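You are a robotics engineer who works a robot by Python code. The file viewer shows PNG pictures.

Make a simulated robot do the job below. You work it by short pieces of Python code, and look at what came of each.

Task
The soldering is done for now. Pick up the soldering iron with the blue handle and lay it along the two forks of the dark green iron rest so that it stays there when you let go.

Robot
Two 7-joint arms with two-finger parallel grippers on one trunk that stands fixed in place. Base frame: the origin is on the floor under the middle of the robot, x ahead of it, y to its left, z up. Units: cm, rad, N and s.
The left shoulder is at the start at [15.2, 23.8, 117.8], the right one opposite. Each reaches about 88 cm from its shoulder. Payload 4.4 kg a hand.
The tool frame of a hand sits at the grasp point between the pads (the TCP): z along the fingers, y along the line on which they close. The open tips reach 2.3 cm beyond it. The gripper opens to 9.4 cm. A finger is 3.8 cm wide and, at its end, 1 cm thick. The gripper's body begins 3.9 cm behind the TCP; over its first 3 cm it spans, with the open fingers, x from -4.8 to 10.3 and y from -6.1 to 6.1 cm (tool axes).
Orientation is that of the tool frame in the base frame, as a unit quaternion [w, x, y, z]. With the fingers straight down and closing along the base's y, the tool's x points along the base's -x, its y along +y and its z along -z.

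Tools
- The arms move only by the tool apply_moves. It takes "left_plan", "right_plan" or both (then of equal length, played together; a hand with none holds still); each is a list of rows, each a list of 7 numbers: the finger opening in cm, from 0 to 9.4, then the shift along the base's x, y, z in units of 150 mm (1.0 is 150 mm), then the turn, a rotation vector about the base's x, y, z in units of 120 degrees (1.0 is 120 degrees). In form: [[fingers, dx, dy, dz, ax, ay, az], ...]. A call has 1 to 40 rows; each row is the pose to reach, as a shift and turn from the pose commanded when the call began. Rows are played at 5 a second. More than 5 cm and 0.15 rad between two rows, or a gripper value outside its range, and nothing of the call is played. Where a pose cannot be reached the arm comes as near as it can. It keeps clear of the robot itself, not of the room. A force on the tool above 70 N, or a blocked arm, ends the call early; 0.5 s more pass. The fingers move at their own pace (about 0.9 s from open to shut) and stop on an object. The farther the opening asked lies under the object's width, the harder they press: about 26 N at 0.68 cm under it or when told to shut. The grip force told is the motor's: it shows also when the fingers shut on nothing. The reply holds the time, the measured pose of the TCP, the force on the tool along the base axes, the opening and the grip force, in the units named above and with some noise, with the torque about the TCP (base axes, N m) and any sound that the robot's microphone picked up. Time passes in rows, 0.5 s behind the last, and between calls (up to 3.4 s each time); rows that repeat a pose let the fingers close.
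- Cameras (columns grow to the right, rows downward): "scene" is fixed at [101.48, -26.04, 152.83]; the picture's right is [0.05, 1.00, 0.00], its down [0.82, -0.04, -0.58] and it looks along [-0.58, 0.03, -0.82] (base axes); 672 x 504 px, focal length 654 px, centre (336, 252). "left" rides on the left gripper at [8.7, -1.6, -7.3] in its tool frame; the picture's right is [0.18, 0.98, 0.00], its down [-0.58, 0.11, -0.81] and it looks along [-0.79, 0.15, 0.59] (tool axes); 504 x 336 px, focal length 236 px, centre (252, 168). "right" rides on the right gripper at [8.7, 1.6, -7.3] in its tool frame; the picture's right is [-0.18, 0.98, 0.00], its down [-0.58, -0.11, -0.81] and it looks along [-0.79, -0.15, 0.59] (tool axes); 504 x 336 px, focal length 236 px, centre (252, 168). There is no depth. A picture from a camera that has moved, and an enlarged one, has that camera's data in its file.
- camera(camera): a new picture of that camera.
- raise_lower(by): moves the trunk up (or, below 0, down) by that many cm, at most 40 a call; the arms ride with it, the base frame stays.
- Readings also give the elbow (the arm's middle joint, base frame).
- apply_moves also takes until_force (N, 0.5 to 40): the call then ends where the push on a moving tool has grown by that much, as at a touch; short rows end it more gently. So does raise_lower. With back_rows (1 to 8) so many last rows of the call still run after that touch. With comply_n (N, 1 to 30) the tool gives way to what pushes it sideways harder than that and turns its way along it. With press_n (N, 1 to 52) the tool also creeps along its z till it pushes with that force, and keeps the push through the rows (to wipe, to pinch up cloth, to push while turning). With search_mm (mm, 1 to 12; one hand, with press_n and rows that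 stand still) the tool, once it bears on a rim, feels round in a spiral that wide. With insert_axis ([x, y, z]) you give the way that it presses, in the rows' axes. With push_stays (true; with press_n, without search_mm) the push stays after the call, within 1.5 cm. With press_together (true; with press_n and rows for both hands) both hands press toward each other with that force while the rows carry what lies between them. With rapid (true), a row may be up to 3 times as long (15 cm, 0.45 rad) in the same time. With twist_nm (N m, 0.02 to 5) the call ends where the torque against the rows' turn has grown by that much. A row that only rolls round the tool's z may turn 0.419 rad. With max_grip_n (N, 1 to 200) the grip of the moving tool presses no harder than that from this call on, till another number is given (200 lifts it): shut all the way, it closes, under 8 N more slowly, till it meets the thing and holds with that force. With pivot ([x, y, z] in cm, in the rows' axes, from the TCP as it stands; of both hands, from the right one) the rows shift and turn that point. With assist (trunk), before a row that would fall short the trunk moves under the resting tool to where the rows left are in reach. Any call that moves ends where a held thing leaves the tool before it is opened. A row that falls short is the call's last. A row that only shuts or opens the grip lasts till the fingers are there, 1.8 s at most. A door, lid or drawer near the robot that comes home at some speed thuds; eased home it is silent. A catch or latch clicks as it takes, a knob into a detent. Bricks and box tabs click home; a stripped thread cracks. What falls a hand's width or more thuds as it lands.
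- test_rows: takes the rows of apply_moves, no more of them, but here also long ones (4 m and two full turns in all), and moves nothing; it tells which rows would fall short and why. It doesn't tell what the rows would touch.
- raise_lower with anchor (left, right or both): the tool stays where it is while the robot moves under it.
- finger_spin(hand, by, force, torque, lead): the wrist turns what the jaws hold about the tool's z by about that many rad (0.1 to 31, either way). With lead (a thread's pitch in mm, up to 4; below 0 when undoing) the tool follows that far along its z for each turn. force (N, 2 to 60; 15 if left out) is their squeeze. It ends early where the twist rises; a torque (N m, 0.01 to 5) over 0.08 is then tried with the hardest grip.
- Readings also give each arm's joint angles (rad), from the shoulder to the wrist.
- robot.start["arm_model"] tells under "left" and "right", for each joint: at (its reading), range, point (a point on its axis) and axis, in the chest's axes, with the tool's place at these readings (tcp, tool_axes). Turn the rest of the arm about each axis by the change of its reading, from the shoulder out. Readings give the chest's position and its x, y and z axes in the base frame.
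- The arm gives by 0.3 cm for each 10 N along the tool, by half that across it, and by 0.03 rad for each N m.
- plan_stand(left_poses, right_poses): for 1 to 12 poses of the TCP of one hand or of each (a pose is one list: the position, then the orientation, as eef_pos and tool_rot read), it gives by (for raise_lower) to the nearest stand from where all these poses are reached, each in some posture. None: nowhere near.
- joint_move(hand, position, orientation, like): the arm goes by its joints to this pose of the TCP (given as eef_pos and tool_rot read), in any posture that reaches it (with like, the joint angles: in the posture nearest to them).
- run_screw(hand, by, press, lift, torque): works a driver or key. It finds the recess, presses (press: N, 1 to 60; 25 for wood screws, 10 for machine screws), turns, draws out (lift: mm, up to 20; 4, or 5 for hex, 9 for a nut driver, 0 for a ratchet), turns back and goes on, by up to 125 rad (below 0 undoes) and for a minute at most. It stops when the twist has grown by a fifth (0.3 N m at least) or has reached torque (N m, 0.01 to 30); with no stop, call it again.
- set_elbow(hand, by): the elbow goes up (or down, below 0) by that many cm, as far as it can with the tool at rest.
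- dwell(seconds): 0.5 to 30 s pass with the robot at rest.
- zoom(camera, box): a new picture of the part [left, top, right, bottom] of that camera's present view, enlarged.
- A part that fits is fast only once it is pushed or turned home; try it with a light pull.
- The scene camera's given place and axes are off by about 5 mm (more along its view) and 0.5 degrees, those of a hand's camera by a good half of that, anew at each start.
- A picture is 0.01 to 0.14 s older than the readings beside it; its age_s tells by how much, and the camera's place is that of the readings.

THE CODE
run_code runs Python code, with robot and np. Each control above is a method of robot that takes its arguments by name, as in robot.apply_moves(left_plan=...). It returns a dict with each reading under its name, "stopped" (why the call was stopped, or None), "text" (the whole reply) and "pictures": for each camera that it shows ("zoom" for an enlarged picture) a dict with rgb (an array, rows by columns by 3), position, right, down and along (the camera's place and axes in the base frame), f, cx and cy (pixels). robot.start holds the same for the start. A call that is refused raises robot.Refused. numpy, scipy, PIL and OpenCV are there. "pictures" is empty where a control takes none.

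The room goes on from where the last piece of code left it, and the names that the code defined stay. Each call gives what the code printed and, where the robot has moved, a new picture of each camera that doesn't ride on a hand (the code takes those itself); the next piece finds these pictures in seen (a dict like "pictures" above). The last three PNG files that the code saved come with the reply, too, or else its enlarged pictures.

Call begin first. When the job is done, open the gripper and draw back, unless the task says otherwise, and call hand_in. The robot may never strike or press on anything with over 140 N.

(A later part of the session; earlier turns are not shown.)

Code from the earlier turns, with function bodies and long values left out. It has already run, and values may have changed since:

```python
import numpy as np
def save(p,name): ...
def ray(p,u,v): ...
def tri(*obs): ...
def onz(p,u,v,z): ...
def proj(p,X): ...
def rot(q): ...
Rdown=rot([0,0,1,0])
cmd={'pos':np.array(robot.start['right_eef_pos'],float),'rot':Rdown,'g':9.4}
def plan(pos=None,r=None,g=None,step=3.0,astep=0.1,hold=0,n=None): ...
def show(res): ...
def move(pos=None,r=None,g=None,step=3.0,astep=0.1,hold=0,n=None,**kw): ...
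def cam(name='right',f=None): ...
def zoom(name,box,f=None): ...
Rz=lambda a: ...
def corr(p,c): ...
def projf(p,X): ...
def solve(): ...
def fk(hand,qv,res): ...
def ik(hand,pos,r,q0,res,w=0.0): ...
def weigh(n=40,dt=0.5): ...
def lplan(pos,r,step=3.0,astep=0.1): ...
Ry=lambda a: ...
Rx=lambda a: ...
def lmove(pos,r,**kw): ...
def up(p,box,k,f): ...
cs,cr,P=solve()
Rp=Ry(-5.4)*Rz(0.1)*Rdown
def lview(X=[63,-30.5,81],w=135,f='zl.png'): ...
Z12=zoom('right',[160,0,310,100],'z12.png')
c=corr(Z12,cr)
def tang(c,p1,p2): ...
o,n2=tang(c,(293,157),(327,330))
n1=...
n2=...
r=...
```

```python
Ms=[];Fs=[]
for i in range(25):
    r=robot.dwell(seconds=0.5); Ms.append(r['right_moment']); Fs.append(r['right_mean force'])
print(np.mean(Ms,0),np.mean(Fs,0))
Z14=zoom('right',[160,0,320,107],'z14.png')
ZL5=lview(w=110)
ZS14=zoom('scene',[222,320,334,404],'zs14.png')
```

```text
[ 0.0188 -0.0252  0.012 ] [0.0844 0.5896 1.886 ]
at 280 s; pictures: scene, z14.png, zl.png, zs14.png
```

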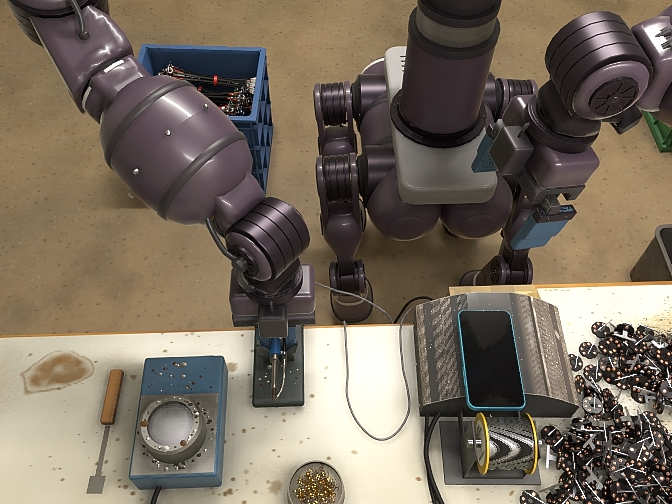

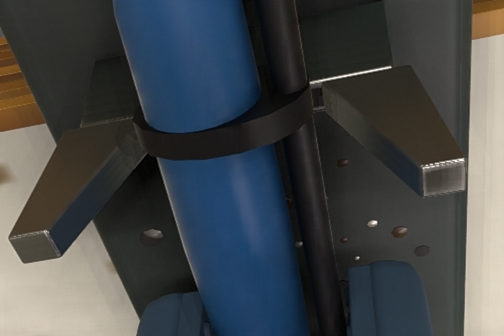

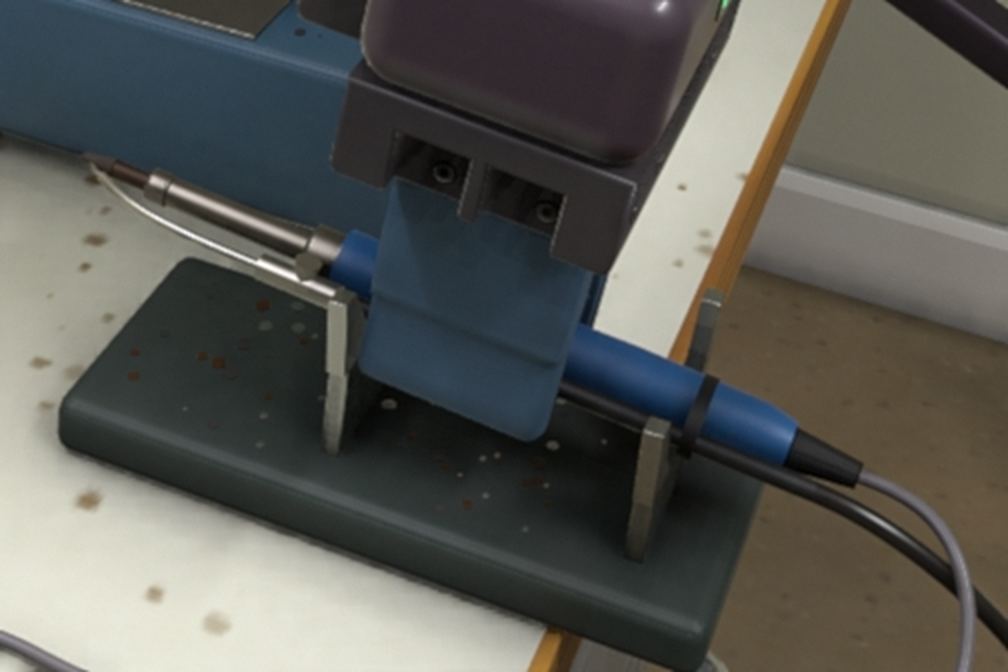

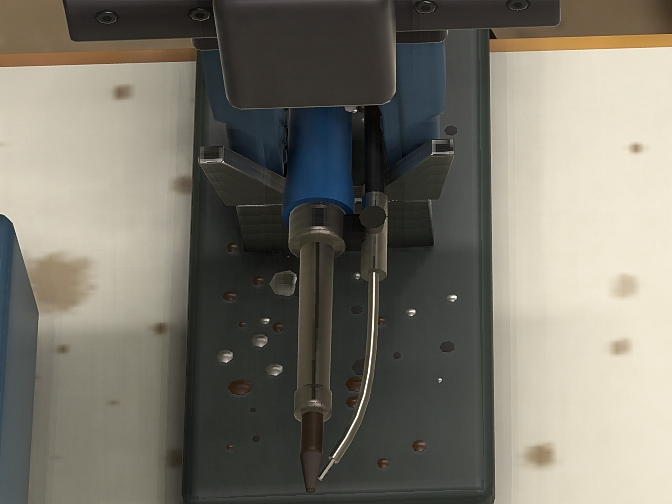

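```python
res=move(g=2.8,hold=5)
r=robot.dwell(seconds=4); print(r['right_mean force'],r['right_eef_pos'],r['right_gripper_width'])
Z15=zoom('right',[160,0,320,107],'z15.png')
ZL6=lview(w=110)
ZS15=zoom('scene',[222,320,334,404],'zs15.png')
```

```text
{'stopped': None, 'time': 282.2, 'right_eef_pos': [63.23, -30.84, 81.72], 'right_tool_rot': [0.048, -0.001, 0.999, -0.001], 'right_ft_force': [-0.4, -0.3, -0.7], 'right_moment': [0.01, 0.03, 0.04], 'right_gripper_width': 2.78, 'right_gripper_force': 0.1, 'right_elbow': [38.81, -52.61, 111.36]}
  > right joints allow a turn about the tool's z of: [2.094, -3.84]
[0.03, -0.09, -0.09] [63.23, -30.85, 81.71] 2.78
at 286 s; pictures: scene, z15.png, zl.png, zs15.png
```

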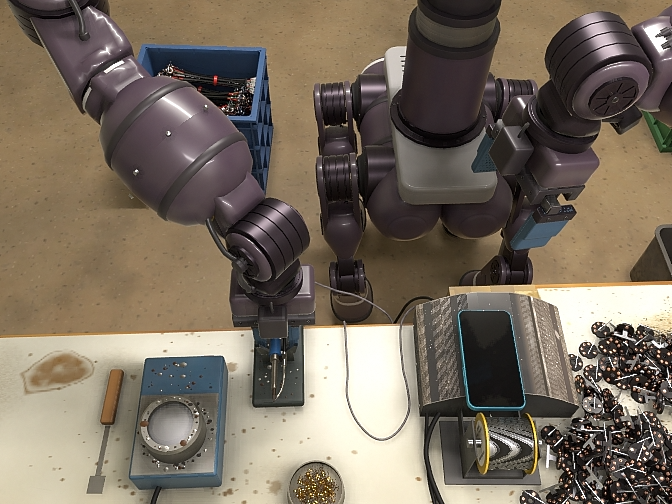

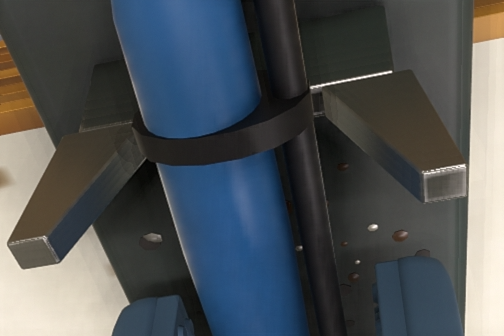

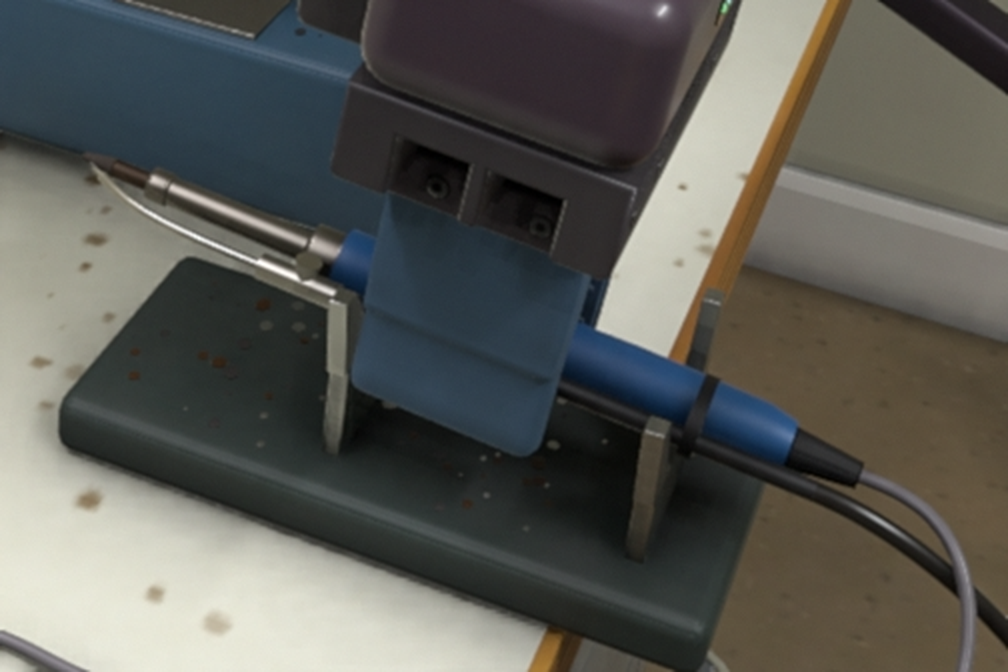

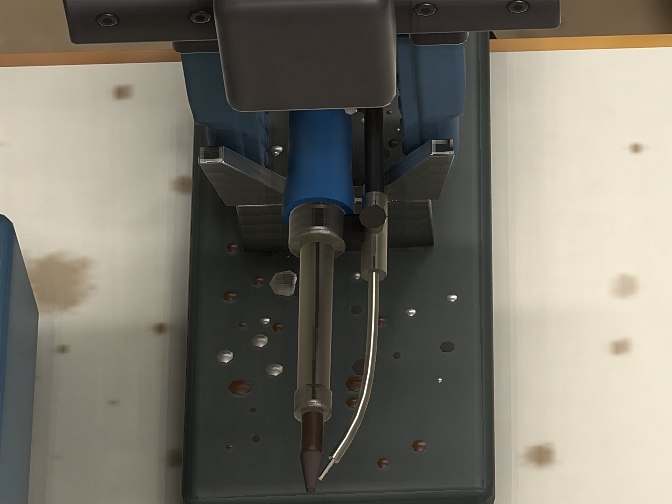

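```python
move([62.75,-30.8,81.9],Rp,g=4.0,step=0.15,hold=3,until_force=2.5)
move([62.6,-30.8,86],Rp,step=0.5,until_force=2.5)
move([60,-30.8,96],Rdown,g=9.4,step=1.5,astep=0.02,hold=1)
ZSa=zoom('scene',[212,285,352,390],'zsa.png')
ZLa=lview(w=120)
Za=zoom('right',[170,0,350,120],'za.png')
```

```text
{'stopped': None, 'time': 287.8, 'right_eef_pos': [62.77, -30.78, 81.91], 'right_tool_rot': [0.048, -0.001, 0.999, -0.001], 'right_ft_force': [0.1, -0.2, 0.1], 'right_moment': [0.01, -0.01, -0.02], 'right_gripper_width': 3.99, 'right_gripper_force': 0.0, 'right_elbow': [38.17, -52.87, 112.13]}
  > right joints allow a turn about the tool's z of: [2.094, -3.84]
{'stopped': None, 'time': 290.1, 'right_eef_pos': [62.65, -30.76, 86.08], 'right_tool_rot': [0.048, -0.001, 0.999, -0.002], 'right_ft_force': [0.9, -0.3, 0.4], 'right_moment': [-0.02, 0.03, -0.01], 'right_gripper_width': 3.99, 'right_gripper_force': 0.1, 'right_elbow': [38.06, -53.56, 113.96]}
  > right joints allow a turn about the tool's z of: [2.094, -3.84]
{'stopped': None, 'time': 292.1, 'right_eef_pos': [59.98, -30.89, 95.79], 'right_tool_rot': [0.003, -0.001, 1.0, 0.002], 'right_ft_force': [0.1, -0.7, 0.7], 'right_moment': [0.02, 0.01, -0.01], 'right_gripper_width': 9.35, 'right_gripper_force': 0.0, 'right_elbow': [36.21, -54.77, 119.14]}
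  > right joints allow a turn about the tool's z of: [2.094, -3.84]
at 292 s; pictures: scene, zsa.png, zl.png, za.png
```

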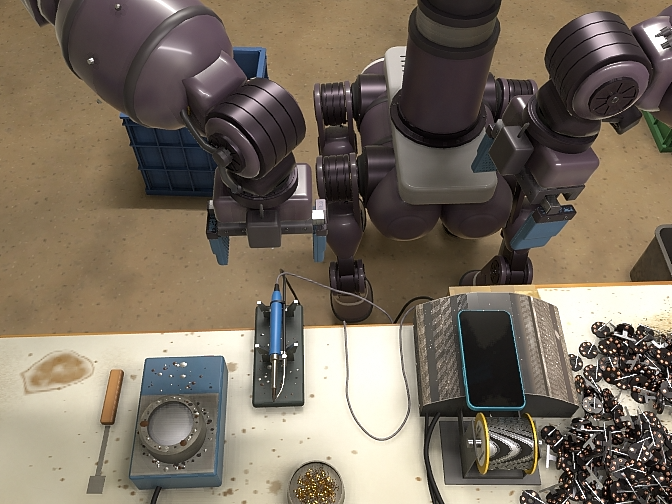

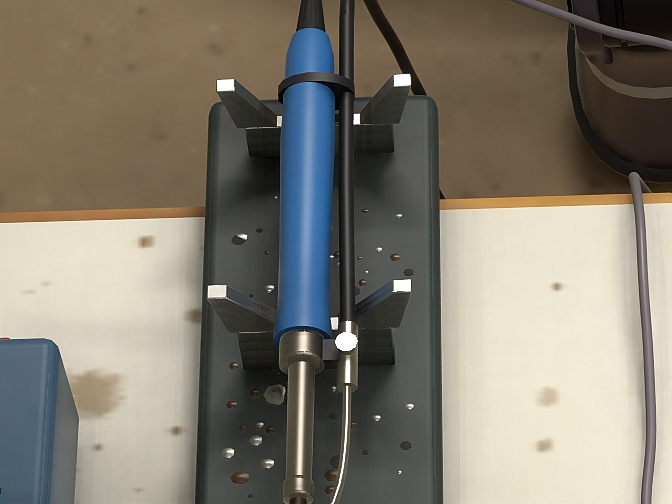

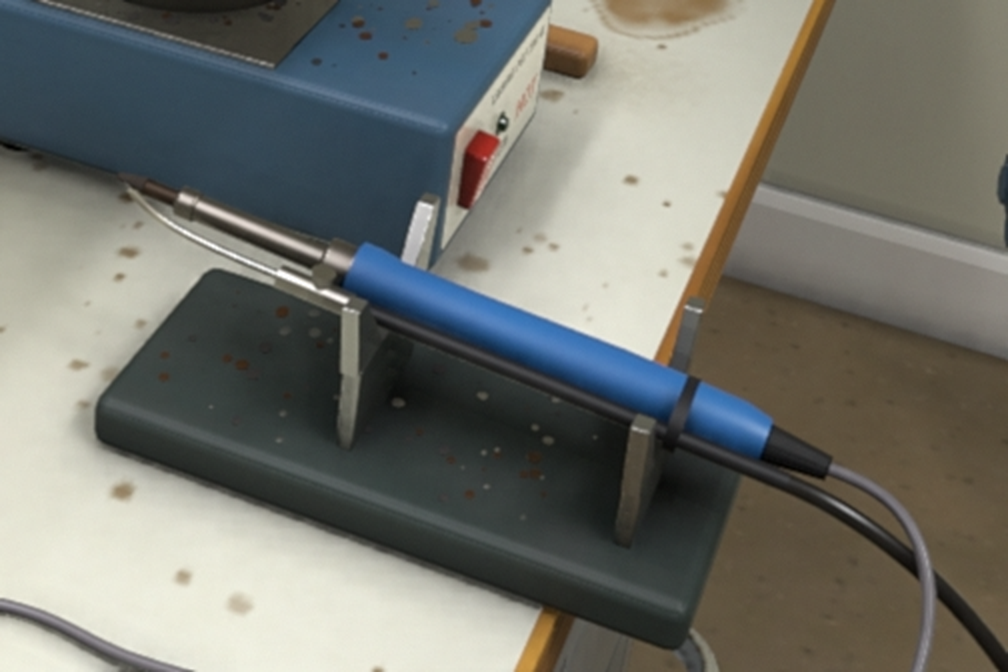

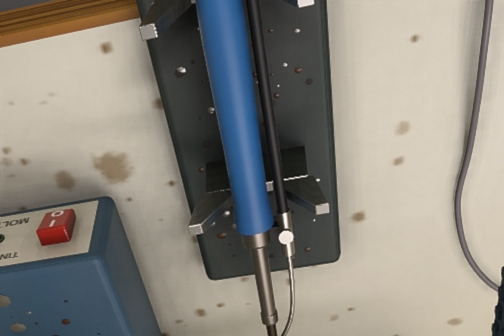

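```python
import cv2
move([54,-38,103],Rdown,step=2.0,hold=1)
lmove([56,-2.5,106.5],Rdown)
A=zoom('scene',[222,300,334,384],'fa.png')
robot.dwell(seconds=30); r=robot.dwell(seconds=30)
B=zoom('scene',[222,300,334,384],'fb.png')
ga,gb=[cv2.cvtColor(np.asarray(p['rgb'],dtype=np.uint8),cv2.COLOR_RGB2GRAY).astype(np.float32) for p in (A,B)]
for n,(x0,y0,x1,y1) in {'collar':(270,300,400,420),'band':(270,0,400,60),'fork':(190,250,270,330)}.items():
    print(n,cv2.phaseCorrelate(ga[y0:y1,x0:x1].copy(),gb[y0:y1,x0:x1].copy()))
print('rest tips now',[onz(corr(B,cs),*proj(corr(B,cs),P[k]),P[k][2]) for k in ['frontL']],[proj(corr(B,cs),P[k]) for k in ['frontL','frontR','rearL','rearR']])
F=zoom('scene',[200,255,440,455],'fc.png')
```

```text
{'stopped': None, 'time': 293.9, 'right_eef_pos': [54.05, -37.74, 102.94], 'right_tool_rot': [0.003, -0.001, 1.0, 0.002], 'right_ft_force': [0.2, 0.2, -1.4], 'right_moment': [0.02, -0.01, 0.02], 'right_gripper_width': 9.35, 'right_gripper_force': 0.1, 'right_elbow': [26.44, -58.88, 125.02]}
  > right joints allow a turn about the tool's z of: [2.269, -3.665]
{'stopped': None, 'left_eef_pos': [56.02, -2.5, 106.59], 'left_tool_rot': [0.0, 0.001, 1.0, -0.002], 'left_ft_force': [0.6, 0.7, 0.0], 'left_elbow': [51.83, 31.87, 119.39], 'right_eef_pos': [54.09, -37.75, 102.93]}
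collar ((0.49190772219570533, -0.00023216635251088746), 0.9964796950346158)
band ((0.517249285487992, 0.007314695046805042), 1.0051646654988513)
fork ((0.01219894842912339, -0.00011756738845036807), 0.9972503936290741)
rest tips now [array([ 65.77, -33.07,  81.88])] [array([212.4, 276.3]), array([443.2, 267.1]), array([221.8,  16. ]), array([442.3,   9.5])]
at 357 s; pictures: scene, fa.png, fb.png, fc.png
```

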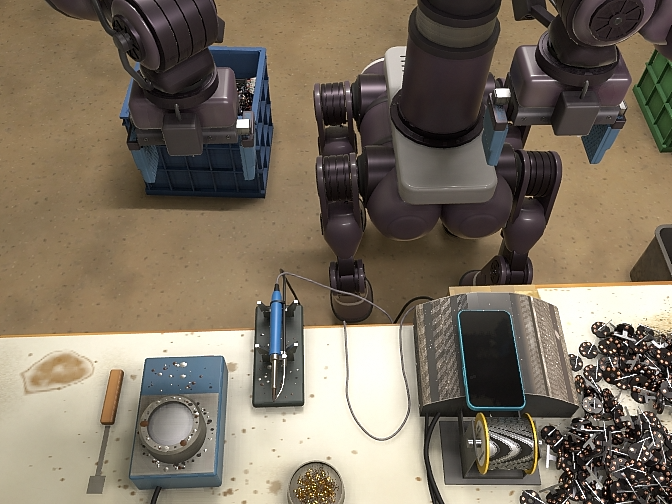

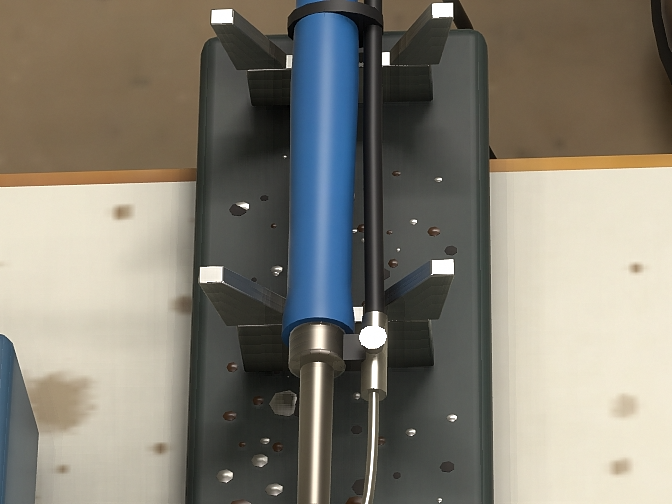

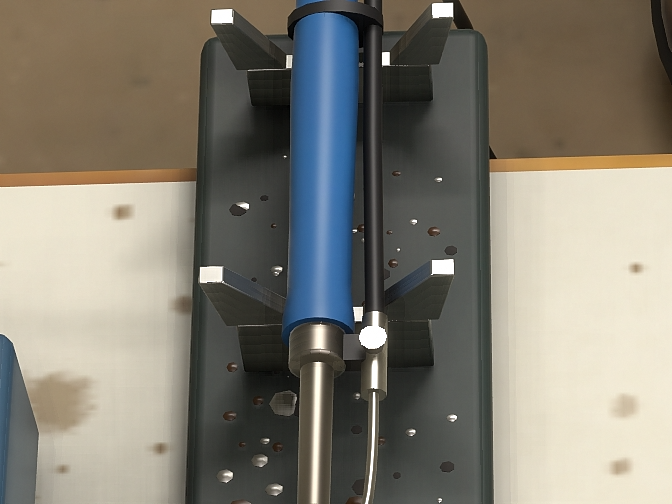

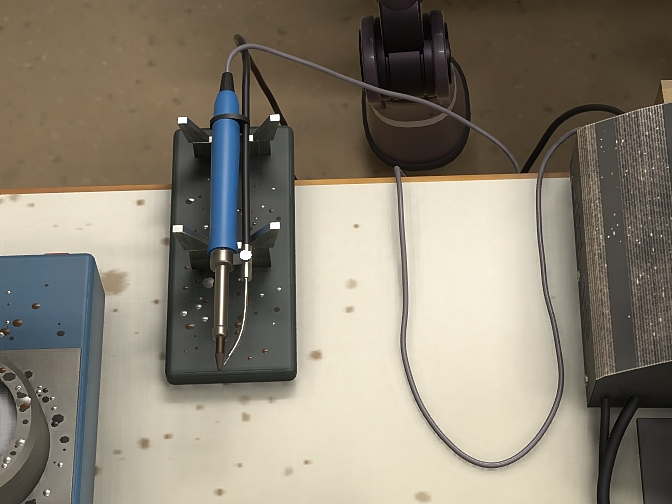

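Request:
hand_in()

```text
Handed in.
```

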